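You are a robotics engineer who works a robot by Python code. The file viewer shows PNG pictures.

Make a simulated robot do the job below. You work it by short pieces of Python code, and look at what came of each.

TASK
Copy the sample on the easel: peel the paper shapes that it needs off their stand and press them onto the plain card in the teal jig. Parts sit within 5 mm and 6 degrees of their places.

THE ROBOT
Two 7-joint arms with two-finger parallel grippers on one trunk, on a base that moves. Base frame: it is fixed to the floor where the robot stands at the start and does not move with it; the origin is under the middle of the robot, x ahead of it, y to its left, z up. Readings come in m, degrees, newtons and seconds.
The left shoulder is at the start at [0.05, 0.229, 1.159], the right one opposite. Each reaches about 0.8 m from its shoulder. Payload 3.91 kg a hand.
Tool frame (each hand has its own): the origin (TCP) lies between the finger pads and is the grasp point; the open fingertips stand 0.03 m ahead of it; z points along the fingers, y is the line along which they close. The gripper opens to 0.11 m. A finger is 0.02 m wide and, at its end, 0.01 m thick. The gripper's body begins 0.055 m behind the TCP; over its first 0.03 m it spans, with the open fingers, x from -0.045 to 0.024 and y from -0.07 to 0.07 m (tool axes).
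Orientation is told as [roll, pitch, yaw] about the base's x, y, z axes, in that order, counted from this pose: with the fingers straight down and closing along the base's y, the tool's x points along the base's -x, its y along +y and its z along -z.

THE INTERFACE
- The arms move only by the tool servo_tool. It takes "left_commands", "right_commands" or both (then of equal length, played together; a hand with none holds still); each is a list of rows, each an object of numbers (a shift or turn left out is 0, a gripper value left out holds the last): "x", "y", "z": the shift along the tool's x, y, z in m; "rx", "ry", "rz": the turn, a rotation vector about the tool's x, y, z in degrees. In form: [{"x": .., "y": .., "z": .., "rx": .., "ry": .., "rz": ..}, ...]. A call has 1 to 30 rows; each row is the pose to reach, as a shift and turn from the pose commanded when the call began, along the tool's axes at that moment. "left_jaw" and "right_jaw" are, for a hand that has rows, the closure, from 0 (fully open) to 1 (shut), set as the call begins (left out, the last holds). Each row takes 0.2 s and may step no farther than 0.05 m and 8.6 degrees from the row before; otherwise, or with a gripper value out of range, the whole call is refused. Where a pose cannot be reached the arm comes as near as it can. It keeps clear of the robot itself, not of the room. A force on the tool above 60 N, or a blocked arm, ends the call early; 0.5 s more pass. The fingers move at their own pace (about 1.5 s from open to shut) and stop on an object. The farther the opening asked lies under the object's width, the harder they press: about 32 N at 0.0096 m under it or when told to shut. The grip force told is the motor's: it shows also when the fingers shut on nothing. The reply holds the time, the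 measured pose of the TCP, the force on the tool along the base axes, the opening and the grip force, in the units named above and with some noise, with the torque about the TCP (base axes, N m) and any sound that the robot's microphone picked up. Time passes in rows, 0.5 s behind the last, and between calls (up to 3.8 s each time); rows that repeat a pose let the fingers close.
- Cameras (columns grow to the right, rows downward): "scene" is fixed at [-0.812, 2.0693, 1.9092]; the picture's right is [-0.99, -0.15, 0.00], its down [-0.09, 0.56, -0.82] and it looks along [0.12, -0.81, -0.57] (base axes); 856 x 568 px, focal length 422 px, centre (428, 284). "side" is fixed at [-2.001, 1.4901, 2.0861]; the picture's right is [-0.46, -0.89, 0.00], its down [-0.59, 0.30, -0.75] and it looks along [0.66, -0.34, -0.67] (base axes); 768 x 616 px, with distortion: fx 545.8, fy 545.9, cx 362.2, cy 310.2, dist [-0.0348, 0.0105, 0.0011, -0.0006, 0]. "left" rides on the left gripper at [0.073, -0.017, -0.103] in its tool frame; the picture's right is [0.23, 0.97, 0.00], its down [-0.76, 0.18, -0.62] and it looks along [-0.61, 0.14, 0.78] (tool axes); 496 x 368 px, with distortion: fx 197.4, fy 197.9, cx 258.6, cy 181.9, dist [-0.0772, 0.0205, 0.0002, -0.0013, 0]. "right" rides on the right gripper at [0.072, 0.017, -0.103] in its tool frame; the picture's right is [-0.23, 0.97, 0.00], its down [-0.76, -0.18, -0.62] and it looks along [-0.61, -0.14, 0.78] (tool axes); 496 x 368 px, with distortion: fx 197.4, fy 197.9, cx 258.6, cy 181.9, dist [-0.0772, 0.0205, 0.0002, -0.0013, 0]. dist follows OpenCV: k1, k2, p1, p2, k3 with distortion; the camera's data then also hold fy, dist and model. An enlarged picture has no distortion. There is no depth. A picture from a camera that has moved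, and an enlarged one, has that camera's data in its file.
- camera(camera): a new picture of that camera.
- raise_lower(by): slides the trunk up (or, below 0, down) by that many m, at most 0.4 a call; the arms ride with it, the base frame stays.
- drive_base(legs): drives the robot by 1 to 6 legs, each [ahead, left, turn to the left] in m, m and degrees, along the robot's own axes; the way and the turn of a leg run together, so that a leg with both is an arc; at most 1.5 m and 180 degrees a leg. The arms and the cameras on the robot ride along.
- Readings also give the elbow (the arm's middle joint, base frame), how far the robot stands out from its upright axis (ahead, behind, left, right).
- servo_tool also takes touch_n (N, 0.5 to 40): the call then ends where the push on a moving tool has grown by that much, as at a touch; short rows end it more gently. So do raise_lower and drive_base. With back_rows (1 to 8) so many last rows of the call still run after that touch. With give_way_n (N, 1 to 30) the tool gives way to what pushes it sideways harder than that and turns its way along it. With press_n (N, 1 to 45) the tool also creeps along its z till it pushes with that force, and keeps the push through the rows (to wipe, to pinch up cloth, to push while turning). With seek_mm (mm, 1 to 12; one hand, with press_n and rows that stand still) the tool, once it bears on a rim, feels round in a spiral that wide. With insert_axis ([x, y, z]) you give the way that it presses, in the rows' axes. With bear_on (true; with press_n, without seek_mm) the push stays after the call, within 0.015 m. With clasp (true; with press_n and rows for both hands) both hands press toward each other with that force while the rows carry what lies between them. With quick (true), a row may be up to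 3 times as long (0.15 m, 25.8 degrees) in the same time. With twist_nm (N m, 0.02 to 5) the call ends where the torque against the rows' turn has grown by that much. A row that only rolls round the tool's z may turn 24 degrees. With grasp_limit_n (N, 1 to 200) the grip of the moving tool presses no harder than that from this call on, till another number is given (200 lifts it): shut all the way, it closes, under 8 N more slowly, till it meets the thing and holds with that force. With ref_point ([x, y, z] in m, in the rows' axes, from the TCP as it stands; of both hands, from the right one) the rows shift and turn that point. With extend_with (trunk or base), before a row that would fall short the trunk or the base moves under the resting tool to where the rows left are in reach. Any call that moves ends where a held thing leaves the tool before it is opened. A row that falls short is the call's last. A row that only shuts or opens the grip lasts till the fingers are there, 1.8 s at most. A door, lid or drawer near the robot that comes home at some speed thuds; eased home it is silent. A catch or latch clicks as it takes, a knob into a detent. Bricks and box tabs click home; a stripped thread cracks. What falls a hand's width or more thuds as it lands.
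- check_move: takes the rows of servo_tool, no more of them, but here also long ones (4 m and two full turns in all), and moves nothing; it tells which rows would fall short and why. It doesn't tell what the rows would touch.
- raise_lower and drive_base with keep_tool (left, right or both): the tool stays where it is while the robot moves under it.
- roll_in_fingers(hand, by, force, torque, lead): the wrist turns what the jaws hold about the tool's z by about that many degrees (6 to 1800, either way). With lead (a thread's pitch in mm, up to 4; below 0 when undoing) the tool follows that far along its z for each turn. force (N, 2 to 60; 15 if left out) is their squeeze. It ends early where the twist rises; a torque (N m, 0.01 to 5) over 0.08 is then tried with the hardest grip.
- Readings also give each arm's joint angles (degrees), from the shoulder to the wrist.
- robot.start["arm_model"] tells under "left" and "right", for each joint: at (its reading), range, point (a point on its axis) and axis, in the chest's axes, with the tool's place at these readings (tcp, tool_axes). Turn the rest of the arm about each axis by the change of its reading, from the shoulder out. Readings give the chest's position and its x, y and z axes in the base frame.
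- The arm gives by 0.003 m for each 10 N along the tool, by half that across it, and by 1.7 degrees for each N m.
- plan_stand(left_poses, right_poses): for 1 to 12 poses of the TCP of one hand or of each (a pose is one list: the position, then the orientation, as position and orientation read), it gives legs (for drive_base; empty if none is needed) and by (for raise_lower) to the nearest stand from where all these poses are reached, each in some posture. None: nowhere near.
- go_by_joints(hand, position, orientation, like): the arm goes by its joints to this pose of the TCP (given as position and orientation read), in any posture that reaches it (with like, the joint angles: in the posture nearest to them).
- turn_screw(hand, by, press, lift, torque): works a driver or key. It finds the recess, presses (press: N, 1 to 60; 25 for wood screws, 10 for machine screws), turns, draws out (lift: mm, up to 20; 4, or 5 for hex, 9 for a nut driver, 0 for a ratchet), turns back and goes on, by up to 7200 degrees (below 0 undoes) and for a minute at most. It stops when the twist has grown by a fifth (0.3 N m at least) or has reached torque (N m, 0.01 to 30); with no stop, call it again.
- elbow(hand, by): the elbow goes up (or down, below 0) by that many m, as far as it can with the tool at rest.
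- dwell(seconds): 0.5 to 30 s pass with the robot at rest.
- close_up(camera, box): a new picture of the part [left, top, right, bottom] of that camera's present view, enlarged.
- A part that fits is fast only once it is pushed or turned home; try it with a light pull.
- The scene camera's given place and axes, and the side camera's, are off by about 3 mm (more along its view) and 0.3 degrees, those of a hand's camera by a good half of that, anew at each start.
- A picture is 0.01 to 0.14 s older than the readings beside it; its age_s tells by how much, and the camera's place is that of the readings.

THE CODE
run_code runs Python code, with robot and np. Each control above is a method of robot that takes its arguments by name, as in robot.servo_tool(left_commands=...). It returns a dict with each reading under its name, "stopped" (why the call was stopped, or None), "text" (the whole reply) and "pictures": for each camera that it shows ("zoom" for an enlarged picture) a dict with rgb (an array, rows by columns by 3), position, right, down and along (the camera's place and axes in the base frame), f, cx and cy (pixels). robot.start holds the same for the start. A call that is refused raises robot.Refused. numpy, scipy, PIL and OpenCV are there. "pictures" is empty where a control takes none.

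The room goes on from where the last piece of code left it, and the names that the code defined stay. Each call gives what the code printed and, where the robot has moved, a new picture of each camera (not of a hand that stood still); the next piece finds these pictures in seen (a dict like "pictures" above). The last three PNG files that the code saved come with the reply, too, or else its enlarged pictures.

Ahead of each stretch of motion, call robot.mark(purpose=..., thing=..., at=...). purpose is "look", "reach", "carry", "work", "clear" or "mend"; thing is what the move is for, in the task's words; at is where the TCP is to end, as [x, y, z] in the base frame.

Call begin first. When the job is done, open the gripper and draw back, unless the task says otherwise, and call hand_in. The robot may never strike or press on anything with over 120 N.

Request:
begin()

```text
The code runs in /workdir/runs/start0.
t: 0.0
left_position: [0.286, 0.3036, 1.1465]
left_orientation: [0.1, 0.0, -0.1]
left_contact_force: [0.2, 0.3, 0.2]
left_ft_torque: [0.03, 0.0, 0.02]
left_opening: 0.1101
left_grasp_force: 0.1
left_joint angles: [2.2, 116.7, 25.6, 127.9, -52.1, 93.2, -135.3]
left_elbow: [0.0616, 0.5039, 1.3092]
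right_position: [0.4154, 0.0352, 1.1573]
right_orientation: [0.1, 0.0, 0.0]
right_contact_force: [-0.3, 0.6, 0.5]
right_ft_torque: [0.01, -0.01, -0.01]
right_opening: 0.11
right_grasp_force: 0.1
right_joint angles: [106.9, 6.1, -76.4, 81.6, -74.9, 107.1, -100.2]
right_elbow: [0.3483, -0.245, 1.2557]
trunk travel left (down, up): [-0.379, 0.124]
robot x, y, heading: [0.0023, 0.0008, -0.2]
stands out: [0.46, 0.295, 0.576, 0.305]
chest position: [-0.0008, -0.0008, 1.1584]
chest axes: [[1.0, 0.0, 0.0], [0.0, 1.0, 0.0], [0.0, 0.0, 1.0]]
at 0 s; pictures: scene, right, left, side
```

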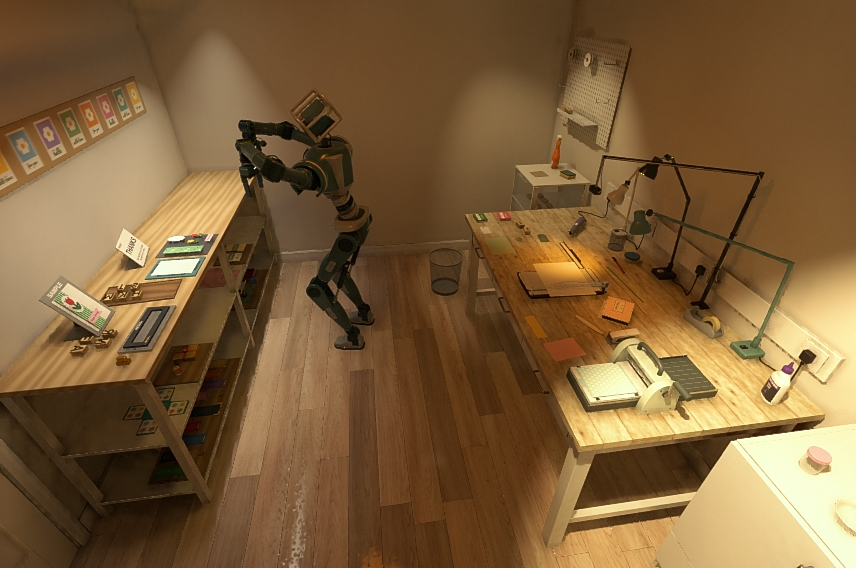

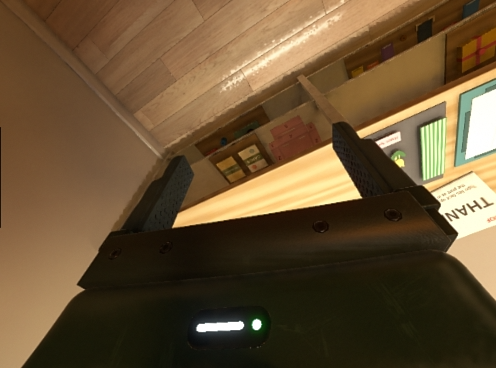

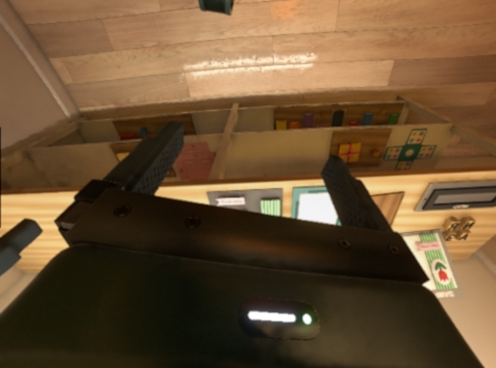

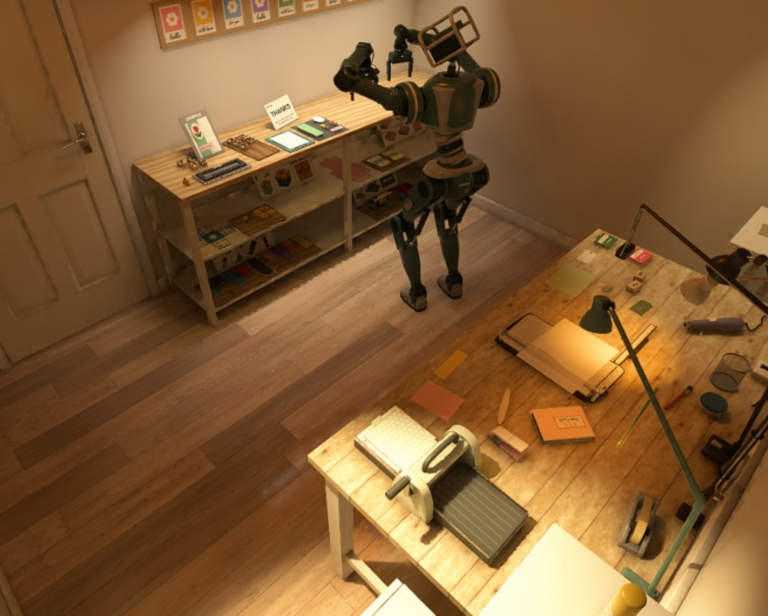

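```python
from PIL import Image
import cv2
print(robot.start.keys())
print(robot.start['arm_model'])
def save(p,name):
    Image.fromarray(p['rgb']).save(name)
Z={}
for name,cam,box in [('a','scene',[125,215,235,295]),('b','scene',[30,265,130,345]),('c','side',[255,85,355,165])]:
    r=robot.close_up(camera=cam,box=box)
    p=r['pictures']['zoom'];Z[name]=p
    print({k:v for k,v in p.items() if k!='rgb'},p['rgb'].shape)
    save(p,name+'.png')
```

```text
dict_keys(['stopped', 'text', 't', 'left_position', 'left_orientation', 'left_contact_force', 'left_ft_torque', 'left_opening', 'left_grasp_force', 'left_joint angles', 'left_elbow', 'right_position', 'right_orientation', 'right_contact_force', 'right_ft_torque', 'right_opening', 'right_grasp_force', 'right_joint angles', 'right_elbow', 'trunk travel left (down, up)', 'robot x, y, heading', 'stands out', 'chest position', 'chest axes', 'pictures', 'arm_model'])
{'left': {'at': [2.25, 116.71, 25.62, 127.92, -52.11, 93.22, -135.3], 'range': [[-66.0, 170.0], [-23.0, 147.0], [-147.0, 147.0], [2.0, 144.0], [-164.0, 164.0], [-115.0, 115.0], [-172.0, 172.0]], 'point': [[0.05, 0.1646, 0.0], [0.05, 0.229, 0.0], [0.0484, 0.3121, 0.0418], [0.0622, 0.502, 0.1477], [0.141, 0.4463, 0.1653], [0.2858, 0.303, 0.1768], [0.2858, 0.303, 0.1218]], 'axis': [[0.0, -1.0, 0.0], [0.9992, 0.0, 0.0392], [0.0176, -0.8933, -0.4492], [0.4636, 0.4053, -0.7879], [-0.7096, 0.7023, -0.0563], [0.7034, 0.7108, 0.0], [-0.0001, 0.0, 1.0]], 'slides': [False, False, False, False, False, False, False], 'tcp': [0.2858, 0.303, -0.0132], 'tool_axes': [[-1.0, 0.0001, -0.0001], [0.0001, 1.0, 0.0], [0.0001, 0.0, -1.0]]}, 'right': {'at': [106.88, 6.14, -76.42, 81.63, -74.92, 107.1, -100.19], 'range': [[-66.0, 170.0], [-23.0, 147.0], [-147.0, 147.0], [2.0, 144.0], [-164.0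, 164.0], [-115.0, 115.0], [-172.0, 172.0]], 'point': [[0.05, -0.1646, 0.0], [0.05, -0.229, 0.0], [0.1385, -0.2389, 0.0269], [0.3456, -0.2428, 0.0946], [0.3806, -0.1574, 0.1278], [0.4151, 0.0344, 0.1878], [0.4151, 0.0344, 0.1328]], 'axis': [[0.0, -1.0, 0.0], [0.2904, 0.0, -0.9569], [0.9514, -0.1069, 0.2887], [-0.3063, -0.2335, 0.9229], [0.1694, 0.9406, 0.2942], [-0.9842, 0.1772, 0.0001], [-0.0001, 0.0001, -1.0]], 'slides': [False, False, False, False, False, False, False], 'tcp': [0.4151, 0.0345, -0.0022], 'tool_axes': [[-1.0, 0.0004, 0.0001], [0.0004, 1.0, 0.0001], [-0.0001, 0.0001, -1.0]]}}
{'position': array([-0.812 ,  2.0693,  1.9092]), 'right': array([-0.9886, -0.1504,  0.    ]), 'down': array([-0.0853,  0.5605, -0.8238]), 'along': array([ 0.1239, -0.8144, -0.5669]), 'f': 2994.3, 'cx': 2188.8, 'cy': 489.9, 'age_s': 0.073} (568, 856, 3)
{'position': array([-0.812 ,  2.0693,  1.9092]), 'right': array([-0.9886, -0.1504,  0.    ]), 'down': array([-0.0853,  0.5605, -0.8238]), 'along': array([ 0.1239, -0.8144, -0.5669]), 'f': 2994.3, 'cx': 2898.8, 'cy': 134.9, 'age_s': 0.073} (568, 856, 3)
{'position': array([-2.001 ,  1.4901,  2.0861]), 'right': array([-0.4571, -0.8894,  0.    ]), 'down': array([-0.5918,  0.3041, -0.7465]), 'along': array([ 0.664 , -0.3413, -0.6654]), 'f': 4123.5, 'cx': 818.9, 'cy': 1714.6, 'age_s': 0.092} (614, 768, 3)
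at 0 s; pictures: a.png, b.png, c.png
```

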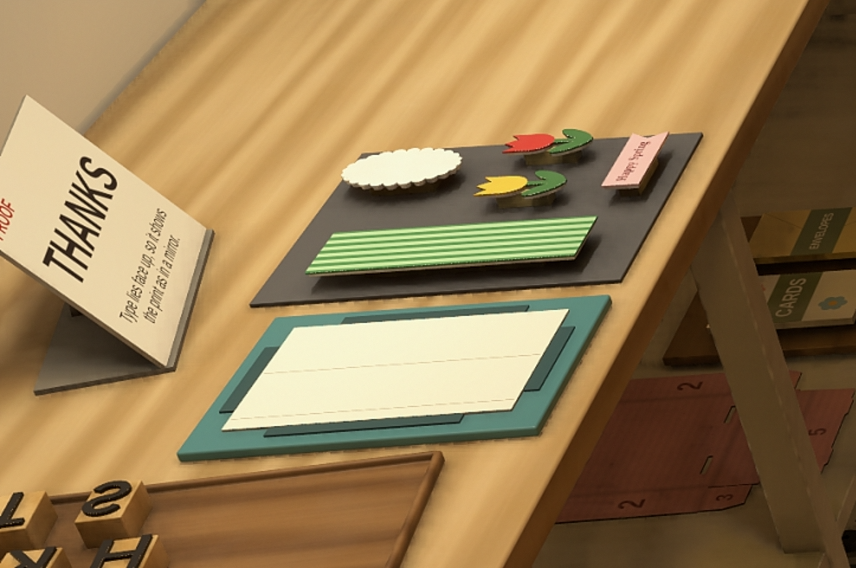

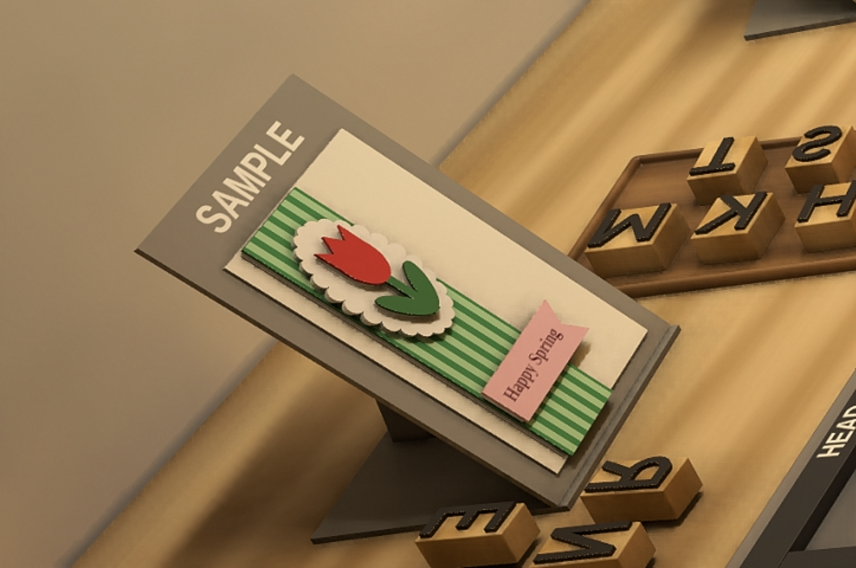

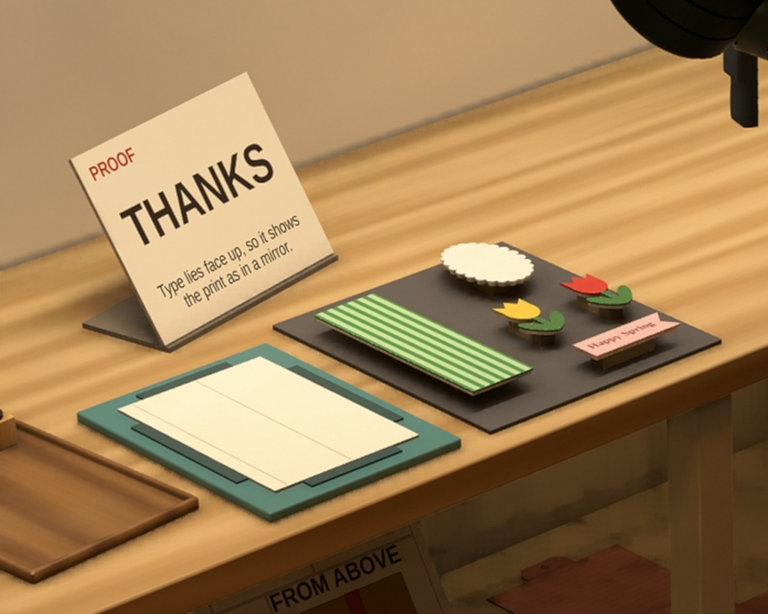

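```python
for name,cam,box in [('d','side',[172,105,236,167]),('e','side',[292,110,352,145]),('f','scene',[152,228,222,262])]:
    r=robot.close_up(camera=cam,box=box)
    p=r['pictures']['zoom'];Z[name]=p
    print({k:v for k,v in p.items() if k!='rgb'},p['rgb'].shape)
    save(p,name+'.png')
```

```text
{'position': array([-2.001 ,  1.4901,  2.0861]), 'right': array([-0.4571, -0.8894,  0.    ]), 'down': array([-0.5918,  0.3041, -0.7465]), 'along': array([ 0.664 , -0.3413, -0.6654]), 'f': 5300.0, 'cx': 1930.5, 'cy': 2011.6, 'age_s': 0.092} (614, 768, 3)
{'position': array([-2.001 ,  1.4901,  2.0861]), 'right': array([-0.4571, -0.8894,  0.    ]), 'down': array([-0.5918,  0.3041, -0.7465]), 'along': array([ 0.664 , -0.3413, -0.6654]), 'f': 6942.3, 'cx': 897.2, 'cy': 2642.9, 'age_s': 0.092} (614, 768, 3)
{'position': array([-0.812 ,  2.0693,  1.9092]), 'right': array([-0.9886, -0.1504,  0.    ]), 'down': array([-0.0853,  0.5605, -0.8238]), 'along': array([ 0.1239, -0.8144, -0.5669]), 'f': 5157.2, 'cx': 3375.1, 'cy': 760.9, 'age_s': 0.073} (568, 856, 3)
at 0 s; pictures: d.png, e.png, f.png
```

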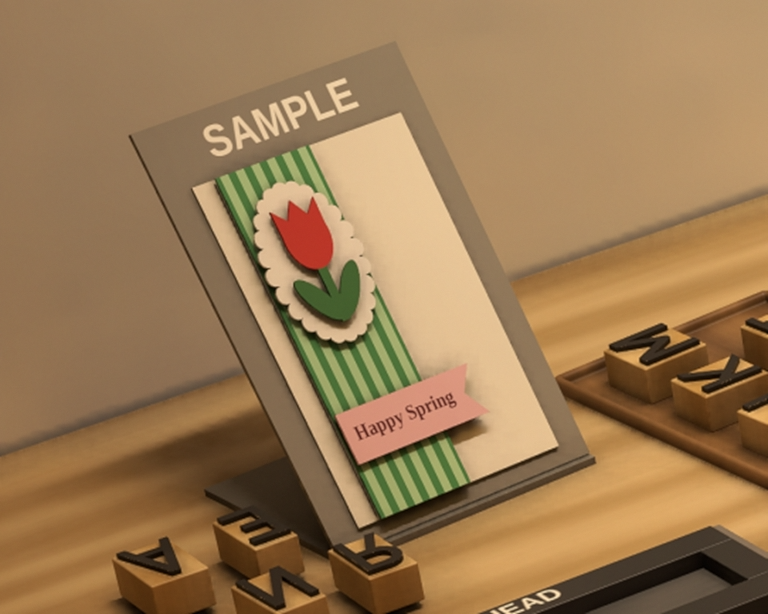

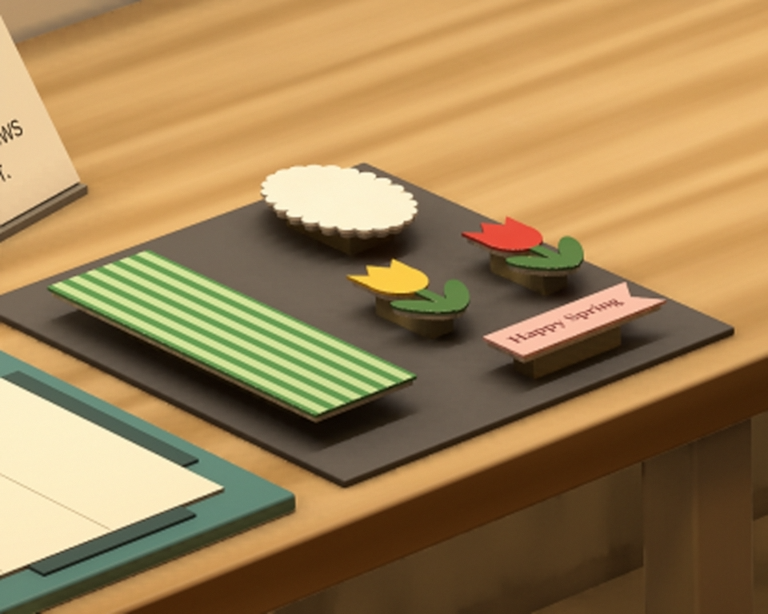

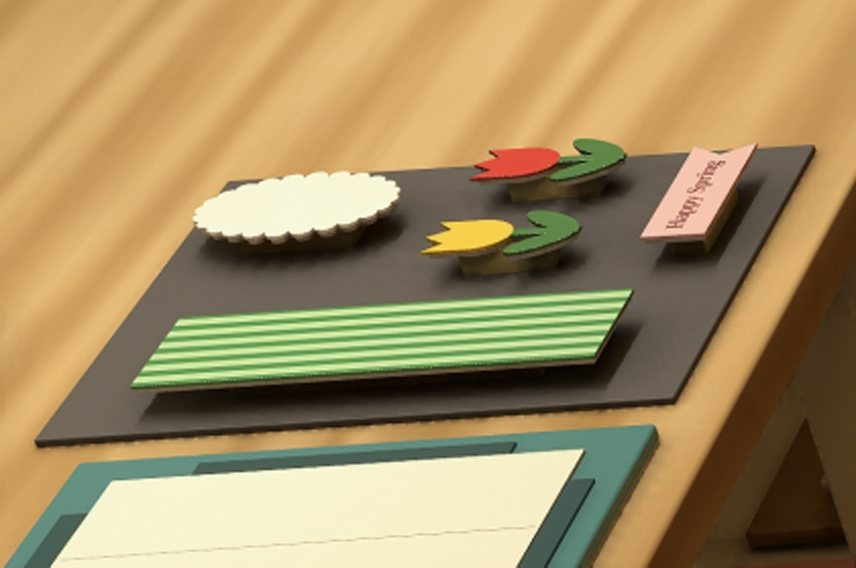

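```python
np.set_printoptions(precision=4,suppress=True,linewidth=150)
def ray(p,uv):
    u,v=uv
    if p.get('dist') is not None:
        K=np.array([[p['f'],0,p['cx']],[0,p.get('fy',p['f']),p['cy']],[0,0,1]])
        x,y=cv2.undistortPoints(np.array([[[u,v]]],float),K,np.array(p['dist'],float))[0,0]
    else:
        x=(u-p['cx'])/p['f'];y=(v-p['cy'])/p['f']
    d=np.array(p['along'])+x*np.array(p['right'])+y*np.array(p['down'])
    return np.array(p['position']),d/np.linalg.norm(d)
def tri(*obs):
    A=np.zeros((3,3));b=np.zeros(3);R=[]
    for p,uv in obs:
        o,d=ray(p,uv);M=np.eye(3)-np.outer(d,d);A+=M;b+=M@o;R.append((M,o))
    X=np.linalg.solve(A,b)
    return X,[round(float(np.linalg.norm(M@(X-o))*1000),1) for M,o in R]
def onz(p,uv,z):
    o,d=ray(p,uv);return o+d*(z-o[2])/d[2]
def proj(p,X):
    X=np.atleast_2d(X)-np.array(p['position'])
    z=X@np.array(p['along']);x=X@np.array(p['right'])/z;y=X@np.array(p['down'])/z
    if p.get('dist') is not None:
        k1,k2,p1,p2,k3=p['dist'];r2=x*x+y*y;s=1+k1*r2+k2*r2**2+k3*r2**3
        x,y=x*s+2*p1*x*y+p2*(r2+2*x*x),y*s+p1*(r2+2*y*y)+2*p2*x*y
    return np.stack([p['f']*x+p['cx'],p.get('fy',p['f'])*y+p['cy']],-1)
pts={'card++':('a',(222,430),'c',(118,410)),'card+-':('a',(294,327),'c',(261,356)),'card--':('a',(570,309),'c',(419,436)),'card-+':('a',(512,409),'c',(277,491)),
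'jig++':('a',(177,451),'c',(78,413)),'jig--':('a',(610,296),'c',(460,438)),'jig-+':('a',(540,425),'c',(272,513)),
'stand++':('a',(249,303),'c',(273,326)),'stand--':('f',(814,146),'e',(733,327)),'stand-+':('f',(673,400),'e',(345,481)),
'strip++':('f',(131,386),'e',(48,287)),'strip+-':('f',(179,319),'e',(148,251)),'strip--':('f',(633,289),'e',(416,377)),'strip-+':('f',(595,358),'e',(317,415)),
'ban++':('f',(641,237),'e',(485,338)),'ban-+':('f',(703,235),'e',(522,357)),'ban+-':('f',(694,148),'e',(627,283)),'ban--':('f',(756,144),'e',(665,301)),
'oval':('f',(297,205),'e',(339,198)),'red tip':('f',(471,178),'e',(462,235)),
'S tl':('b',(223,267),'d',(192,188)),'S tr':('b',(341,128),'d',(402,113)),'S br':('b',(647,333),'d',(558,447)),'S bl':('b',(558,472),'d',(360,528)),
'E tl':('b',(135,249),'d',(130,136)),'E tr':('b',(293,74),'d',(396,42))}
for k,(a,ua,b,ub) in pts.items():
    print(k,*tri((Z[a],ua),(Z[b],ub)))
```

```text
card++ [0.6899 0.6607 0.8426] [0.1, 0.1]
card+- [0.728  0.5383 0.843 ] [0.0, 0.0]
card-- [0.5556 0.4885 0.8427] [0.5, 0.5]
card-+ [0.5207 0.6082 0.8417] [0.2, 0.2]
jig++ [0.7035 0.6856 0.8407] [0.4, 0.4]
jig-- [0.5425 0.4635 0.8404] [0.3, 0.3]
jig-+ [0.4905 0.6237 0.8421] [0.1, 0.1]
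stand++ [0.7884 0.5057 0.8366] [0.6, 0.6]
stand-- [0.6182 0.2237 0.8362] [0.4, 0.4]
stand-+ [0.5544 0.4351 0.8353] [0.2, 0.2]
strip++ [0.7538 0.4857 0.8533] [0.1, 0.1]
strip+- [0.7715 0.4318 0.8524] [0.2, 0.2]
strip-- [0.6005 0.381  0.8524] [0.6, 0.6]
strip-+ [0.5846 0.4336 0.8517] [0.2, 0.2]
ban++ [0.624  0.3383 0.8519] [0.6, 0.6]
ban-+ [0.5992 0.3324 0.8518] [0.5, 0.5]
ban+- [0.6488 0.2594 0.8513] [0.5, 0.5]
ban-- [0.6226 0.2538 0.8523] [0.7, 0.7]
oval [0.7856 0.3349 0.8527] [0.2, 0.2]
red tip [0.7257 0.3025 0.8527] [0.9, 0.9]
S tl [0.7018 1.0808 1.0001] [0.8, 0.8]
S tr [0.749  0.9617 0.9994] [0.7, 0.7]
S br [0.664  0.9314 0.8459] [1.0, 1.0]
S bl [0.6168 1.0485 0.8474] [0.6, 0.6]
E tl [0.7138 1.103  1.0265] [0.8, 0.8]
E tr [0.7709 0.9535 1.0269] [0.9, 0.9]
at 0 s; pictures: none, as the robot has not moved
```

```python
def avg_zoom(cam,box,n=4):
    acc=None
    for i in range(n):
        p=robot.close_up(camera=cam,box=box)['pictures']['zoom']
        acc=p['rgb'].astype(float) if acc is None else acc+p['rgb']
    p=dict(p);p['rgb']=(acc/n).round().astype(np.uint8);return p
def rect(p,O,U,V,ur,vr,s=4):
    # picture: right=+U, up=+V ; ur,vr in mm
    us=np.arange(ur[0],ur[1],1/s);vs=np.arange(vr[1],vr[0],-1/s)
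    uu,vv=np.meshgrid(us,vs)
    X=O+uu.reshape(-1,1)*U/1000+vv.reshape(-1,1)*V/1000
    m=proj(p,X).reshape(len(vs),len(us),2).astype(np.float32)
    return cv2.remap(p['rgb'],m[...,0],m[...,1],cv2.INTER_CUBIC)
def grid(im,ur,vr,s=4,step=10):
    im=im.copy();ov=im.copy()
    for u in range(int(np.ceil(ur[0]/step))*step,int(ur[1]),step):
        x=int(round((u-ur[0])*s));cv2.line(ov,(x,0),(x,im.shape[0]),(0,0,255),1)
        if u%(2*step)==0: cv2.putText(im,str(u),(x+1,10),0,0.35,(0,255,255),1);cv2.putText(ov,str(u),(x+1,10),0,0.35,(0,255,255),1)
    for v in range(int(np.ceil(vr[0]/step))*step,int(vr[1]),step):
        y=int(round((vr[1]-v)*s));cv2.line(ov,(0,y),(im.shape[1],y),(0,0,255),1)
        if v%(2*step)==0: cv2.putText(im,str(v),(1,y-1),0,0.35,(0,255,255),1);cv2.putText(ov,str(v),(1,y-1),0,0.35,(0,255,255),1)
    return cv2.addWeighted(im,0.75,ov,0.25,0)
P={k:tri((Z[a],ua),(Z[b],ub))[0] for k,(a,ua,b,ub) in pts.items()}
SO=(P['S tl']+P['S tr']+P['S br']+P['S bl'])/4
SU=(P['S tr']+P['S br']-P['S tl']-P['S bl']);print(np.linalg.norm(SU)/2);SU/=np.linalg.norm(SU)
SV=(P['S tr']-P['S br']+P['S tl']-P['S bl']);print(np.linalg.norm(SV)/2);SV-=SU*(SU@SV);SV/=np.linalg.norm(SV)
SN=np.cross(SU,SV);print(SO,SU,SV,SN)
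Z['Ss']=avg_zoom('scene',[35,272,130,340]);Z['Sd']=avg_zoom('side',[172,105,236,167])
ur=(-75,75);vr=(-100,100)
for i,h in enumerate([0,0.004,0.008]):
    ims=[grid(rect(Z[k],SO+h*SN,SU,SV,ur,vr),ur,vr) for k in ['Ss','Sd']]
    Image.fromarray(np.hstack(ims)).save(f'r{i}.png')
for k in ['Ss','Sd']:
    d=Z[k]['position']-SO;print(k,d@SU/(d@SN),d@SV/(d@SN))
```

```text
0.12721563122674698
0.1778703602371404
[0.6829 1.0056 0.9232] [ 0.3713 -0.9285 -0.009 ] [0.4753 0.1817 0.8608] [-0.7976 -0.3239  0.5088]
Ss -1.1497286330268726 0.24563939281329897
Sd -0.5656573879120913 -0.0724675572980818
at 0 s; pictures: r0.png, r1.png, r2.png
```

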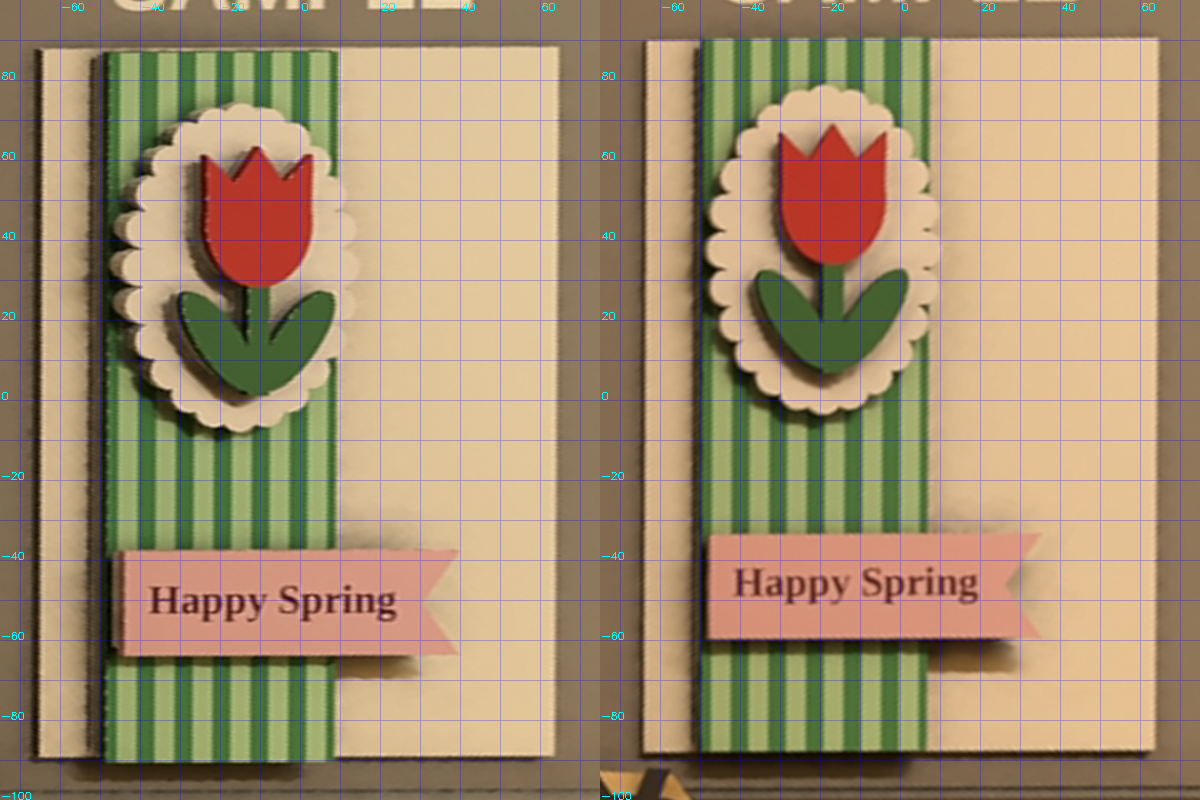

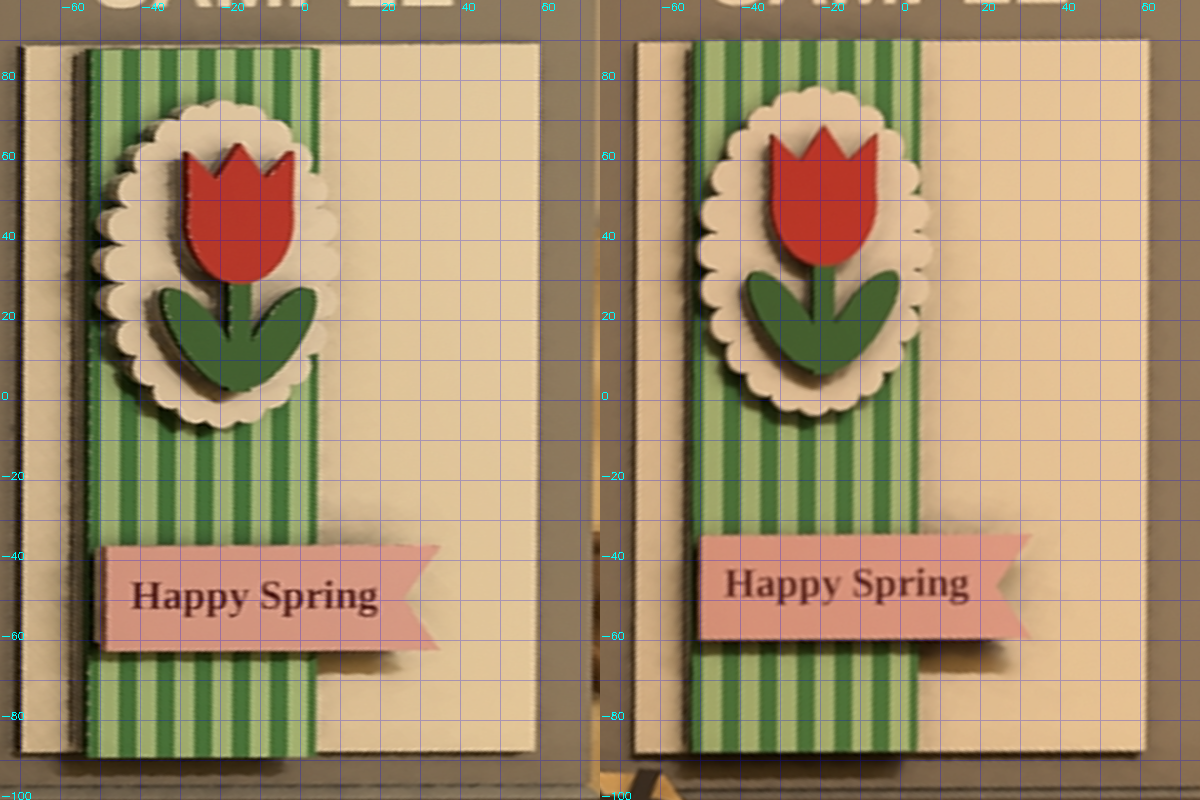

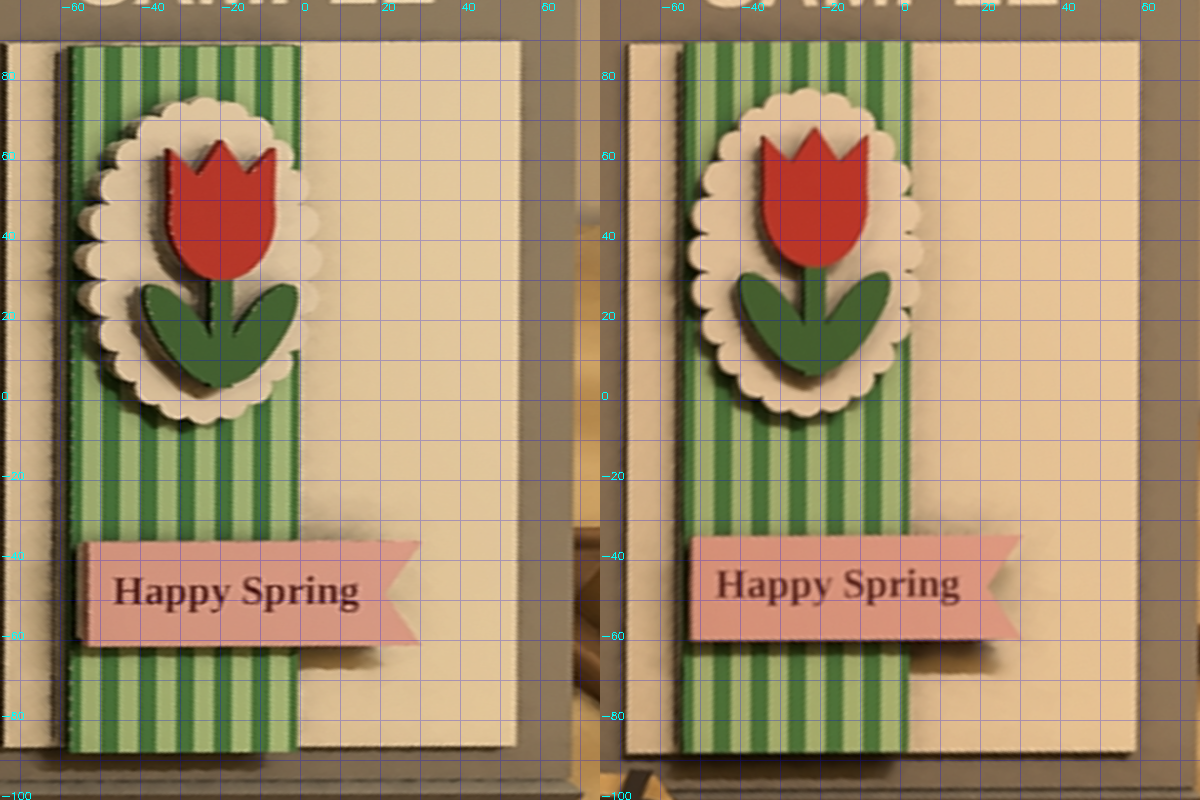

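```python
CO=(P['card++']+P['card+-']+P['card--']+P['card-+'])/4
CV=P['card++']+P['card+-']-P['card--']-P['card-+'];CU=P['card+-']+P['card--']-P['card++']-P['card-+']
a1=np.degrees(np.arctan2(CV[1],CV[0]));a2=np.degrees(np.arctan2(CU[1],CU[0]))+90
print(CO,a1,a2,np.linalg.norm(CV)/2,np.linalg.norm(CU)/2)
th=np.radians(16.7);CV=np.array([np.cos(th),np.sin(th),0]);CU=np.array([np.sin(th),-np.cos(th),0]);UP=np.array([0,0,1.])
Z['Ts']=avg_zoom('scene',[130,222,232,288],6);Z['Td']=avg_zoom('side',[260,100,352,165],6)
ur=(-85,85);vr=(-110,110)
Image.fromarray(np.hstack([grid(rect(Z[k],CO,CU,CV,ur,vr),ur,vr) for k in ['Ts','Td']])).save('r0.png')
ur=(105,335);vr=(-105,140)
for i,k in enumerate(['Ts','Td']):
    Image.fromarray(grid(rect(Z[k],CO+UP*0.0098,CU,CV,ur,vr),ur,vr)).save(f'r{i+1}.png')
for k in ['Ts','Td']:
    d=Z[k]['position']-CO;print(k,d@CU/d[2],d@CV/d[2])
```

```text
[0.6235 0.5739 0.8425] 16.652448986664755 16.781228833867488 0.17832802847359014 0.12641910783426777
Ts -1.7295098591842892 -0.8862027685879752
Td -1.3121221186448357 -1.809772887394428
at 0 s; pictures: r0.png, r1.png, r2.png
```

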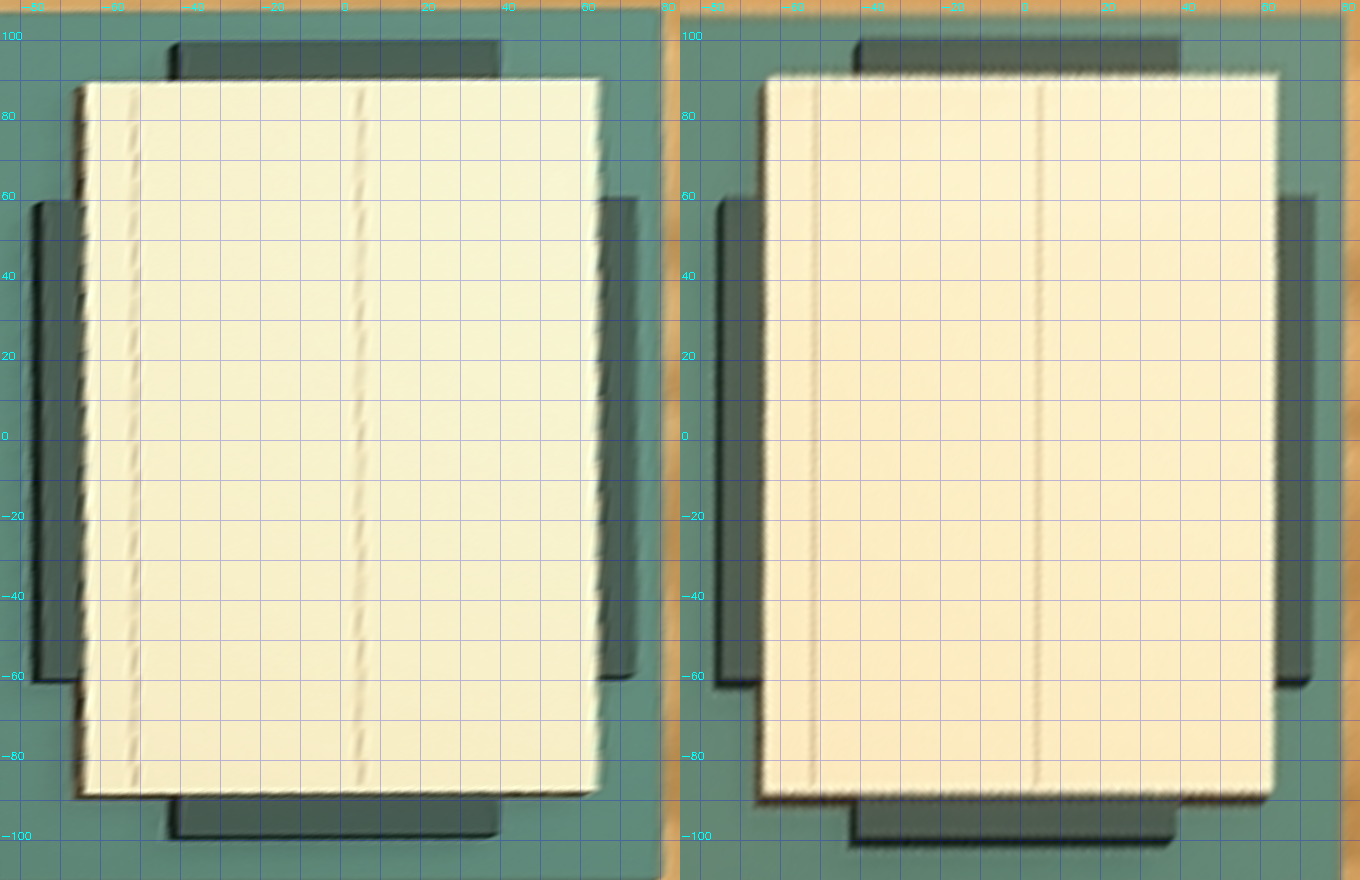

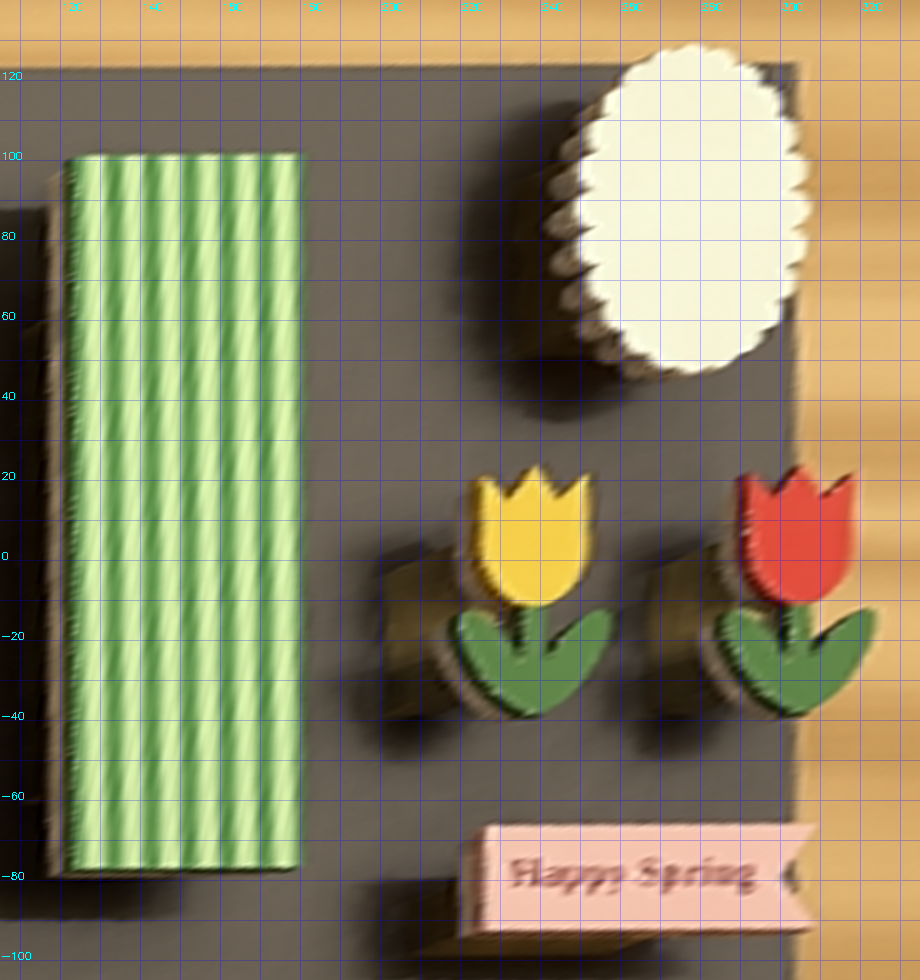

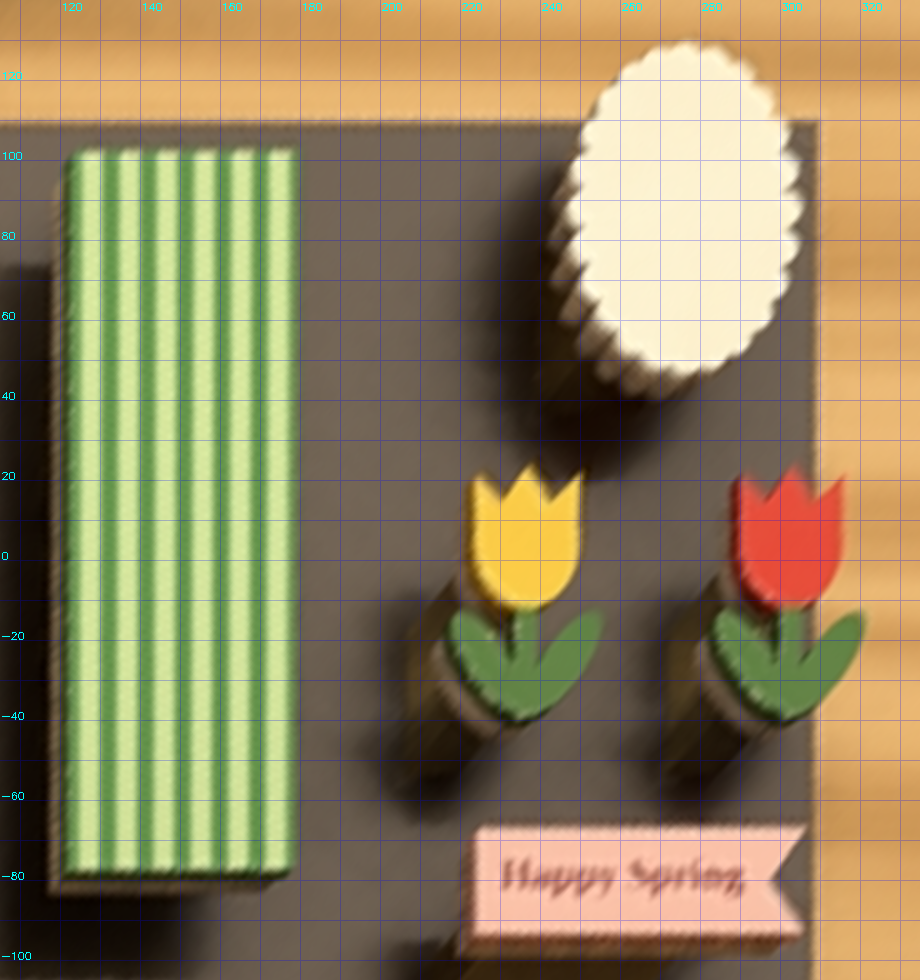

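```python
def uvz(X): 
    d=np.array(X)-CO;return np.array([d@CU*1000,d@CV*1000,X[2]*1000])
def W(u,v,z): 
    X=CO+CU*u/1000+CV*v/1000;X[2]=z/1000;return X
print('edge',uvz(onz(Z['a'],(500,565),0.833)),uvz(onz(Z['a'],(810,2),0.833)))
S0=robot.start['pictures']
print({k:v for k,v in S0['left'].items() if k!='rgb'})
print('knee',tri((S0['scene'],(307,290)),(S0['side'],(392,212))))
poses=[list(W(u,v,z))+[0,0,16.7] for u,v,z in [(150,12,878),(277,88,878),(303,5,878),(266,-80,878),(-23,0,872),(-23,50,880),(-11,-47,876),(-23,50,960)]]
print(robot.plan_stand(left_poses=[[float(x) for x in p] for p in poses])['text'])
for name,cam,box in [('g','side',[375,35,430,90]),('h','scene',[225,150,285,205]),('i','left',[110,90,400,240])]:
    Z[name]=avg_zoom(cam,box,2);save(Z[name],name+'.png')
```

```text
edge [-231.9594 -130.072   833.    ] [ 571.9222 -130.3178  833.    ]
{'position': array([0.2132, 0.2877, 1.2491]), 'right': array([-0.2291,  0.9734, -0.0004]), 'down': array([0.7606, 0.1793, 0.6241]), 'along': array([ 0.6075,  0.1427, -0.7814]), 'f': 197.4, 'cx': 258.6, 'cy': 181.9, 'fy': 197.9, 'dist': array([-0.0772,  0.0205,  0.0002, -0.0013,  0.    ]), 'model': 'radial', 'age_s': 0.077}
knee (array([0.191 , 0.1878, 0.5054]), [19.1, 19.1])
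legs: [[0.3, 0.075, 0.0]]
by: 0.0
at 0 s; pictures: scene, side, g.png, h.png, i.png
```

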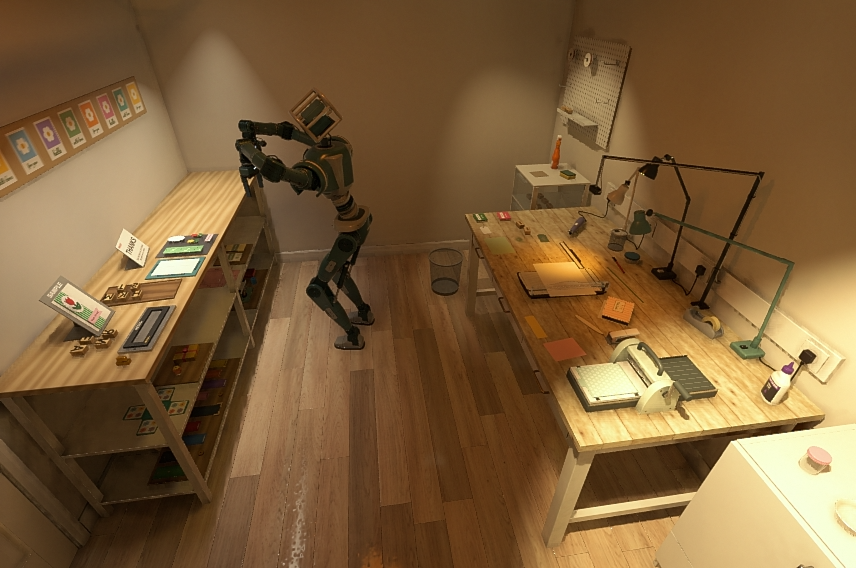

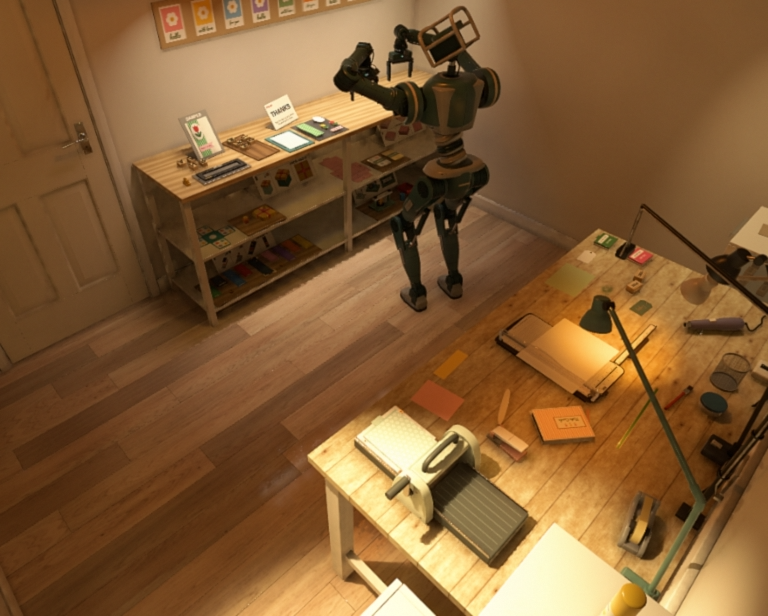

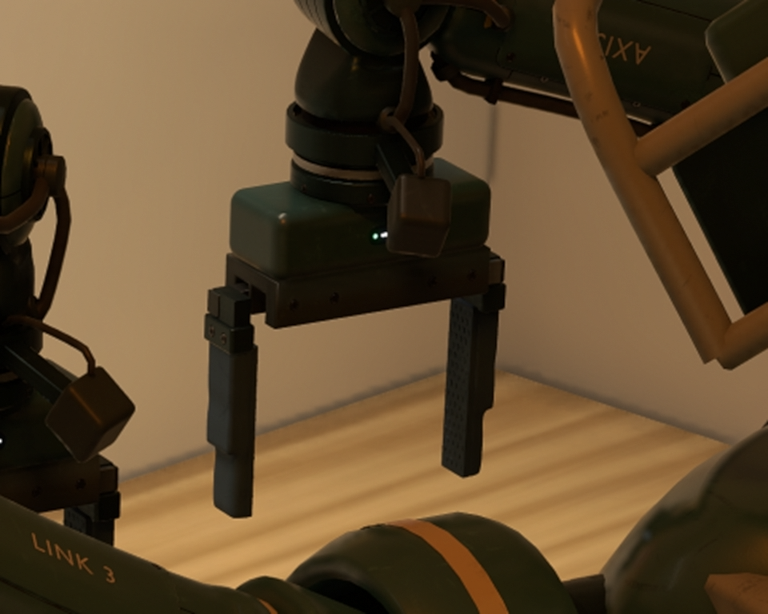

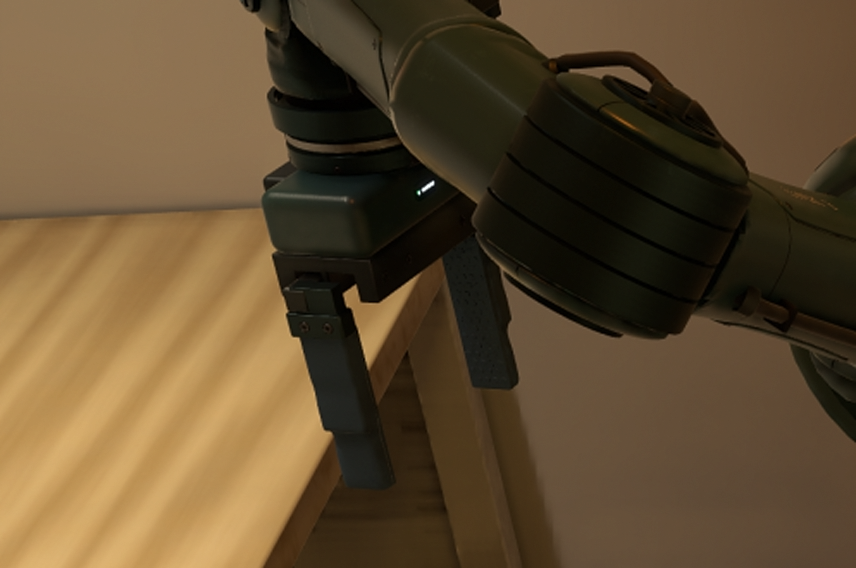

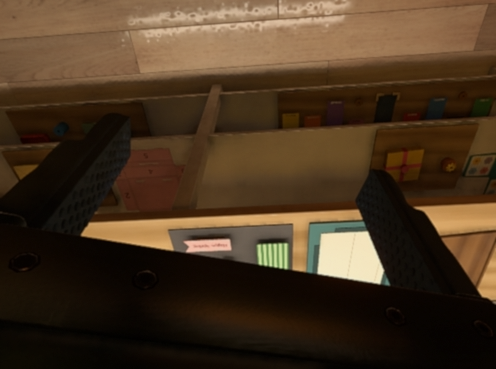

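```python
from scipy.spatial.transform import Rotation as Rot
R0=np.diag([-1.,1,-1])
def Rof(o): return Rot.from_euler('xyz',o,degrees=True).as_matrix()@R0
robot.mark(purpose='reach',thing='green striped strip on the stand',at=[0.566,0.349,1.146])
r=robot.drive_base(legs=[[0.28,0.045,0]])
print(r['text'])
```

```text
t: 2.3
left_position: [0.568, 0.3474, 1.1458]
left_orientation: [0.1, 0.0, -0.1]
left_contact_force: [0.1, 0.5, 0.0]
left_ft_torque: [0.0, 0.0, 0.02]
left_opening: 0.1101
left_grasp_force: 0.1
left_joint angles: [2.2, 116.7, 25.6, 127.9, -52.1, 93.2, -135.3]
left_elbow: [0.3456, 0.5473, 1.3099]
right_position: [0.6986, 0.078, 1.1576]
right_orientation: [0.1, 0.0, 0.0]
right_contact_force: [0.5, -0.2, -0.5]
right_ft_torque: [-0.01, 0.01, -0.01]
right_opening: 0.11
right_grasp_force: 0.1
right_joint angles: [106.9, 6.1, -76.4, 81.6, -74.9, 107.1, -100.2]
right_elbow: [0.6292, -0.1951, 1.252]
trunk travel left (down, up): [-0.379, 0.124]
robot x, y, heading: [0.2823, 0.0438, 0.3]
stands out: [0.46, 0.295, 0.576, 0.305]
chest position: [0.2841, 0.0434, 1.1597]
chest axes: [[1.0, -0.0001, -0.0002], [0.0001, 1.0, 0.0], [0.0002, 0.0, 1.0]]
at 2 s; pictures: scene, right, left, side
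```

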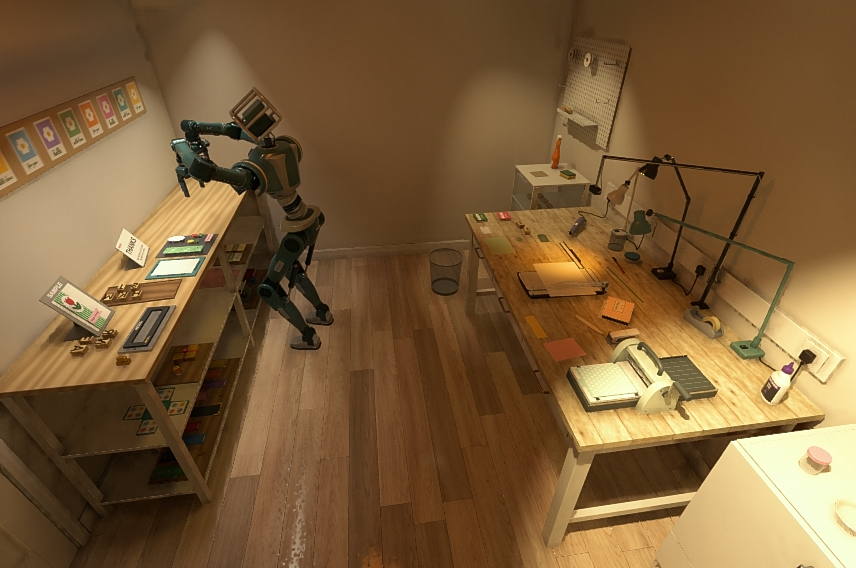

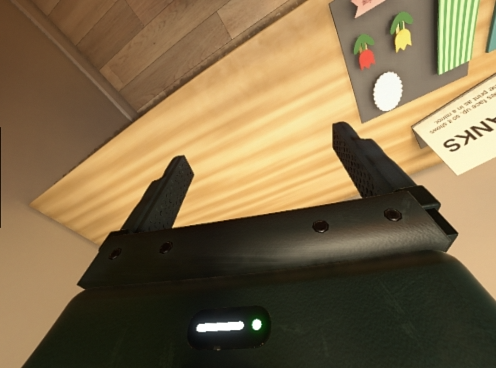

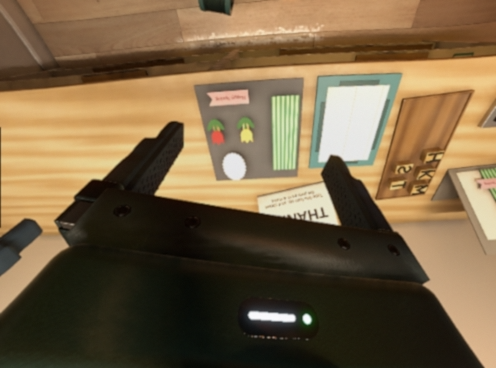

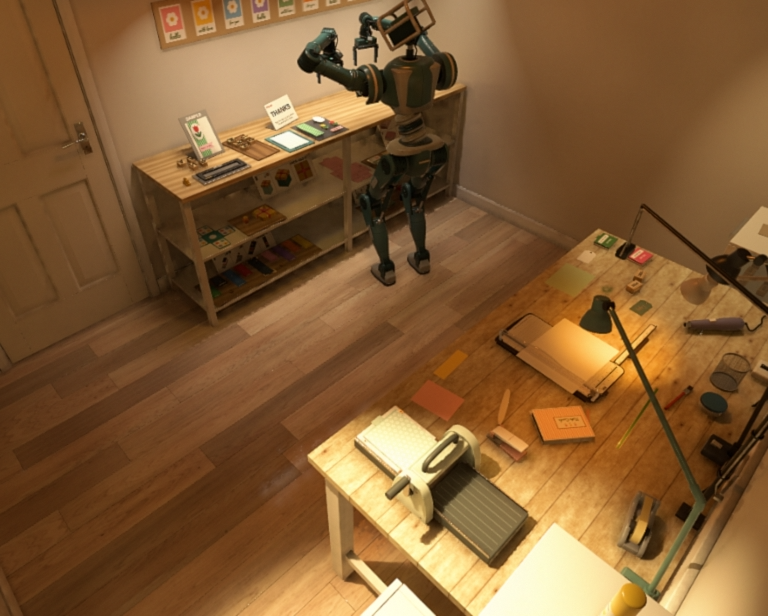

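```python
for i in range(3):
    q=robot.camera(camera='left');print(q.keys(),q['text']);p=q['pictures']['left'];print(p['position'],p['along'],p['right'])
rA=r
Z['L1s']=avg_zoom('left',[190,72,315,186]);Z['L1c']=avg_zoom('left',[300,68,410,172]);Z['R1s']=avg_zoom('right',[335,0,496,120])
ur=(105,335);vr=(-105,140)
for i,k in enumerate(['L1s','R1s']):
    Image.fromarray(grid(rect(Z[k],CO+UP*0.0098,CU,CV,ur,vr),ur,vr)).save(f'r{i+1}.png')
ur=(-85,85);vr=(-110,110)
Image.fromarray(grid(rect(Z['L1c'],CO,CU,CV,ur,vr),ur,vr)).save('r0.png')
for k in ['L1s','R1s']: print(uvz(Z[k]['position']))
```

```text
dict_keys(['stopped', 'text', 'taken', 'pictures']) taken
[0.4973 0.3307 1.2489] [ 0.6081  0.1407 -0.7813] [-0.2267  0.974  -0.0011]
dict_keys(['stopped', 'text', 'taken', 'pictures']) taken
[0.4973 0.3307 1.2489] [ 0.6081  0.1407 -0.7813] [-0.2267  0.974  -0.0011]
dict_keys(['stopped', 'text', 'taken', 'pictures']) taken
[0.4973 0.3307 1.2489] [ 0.6081  0.1407 -0.7813] [-0.2267  0.974  -0.0011]
[ 196.701  -190.8108 1248.9   ]
[ 458.6768 -135.0401 1261.5   ]
at 2 s; pictures: r1.png, r2.png, r0.png
```

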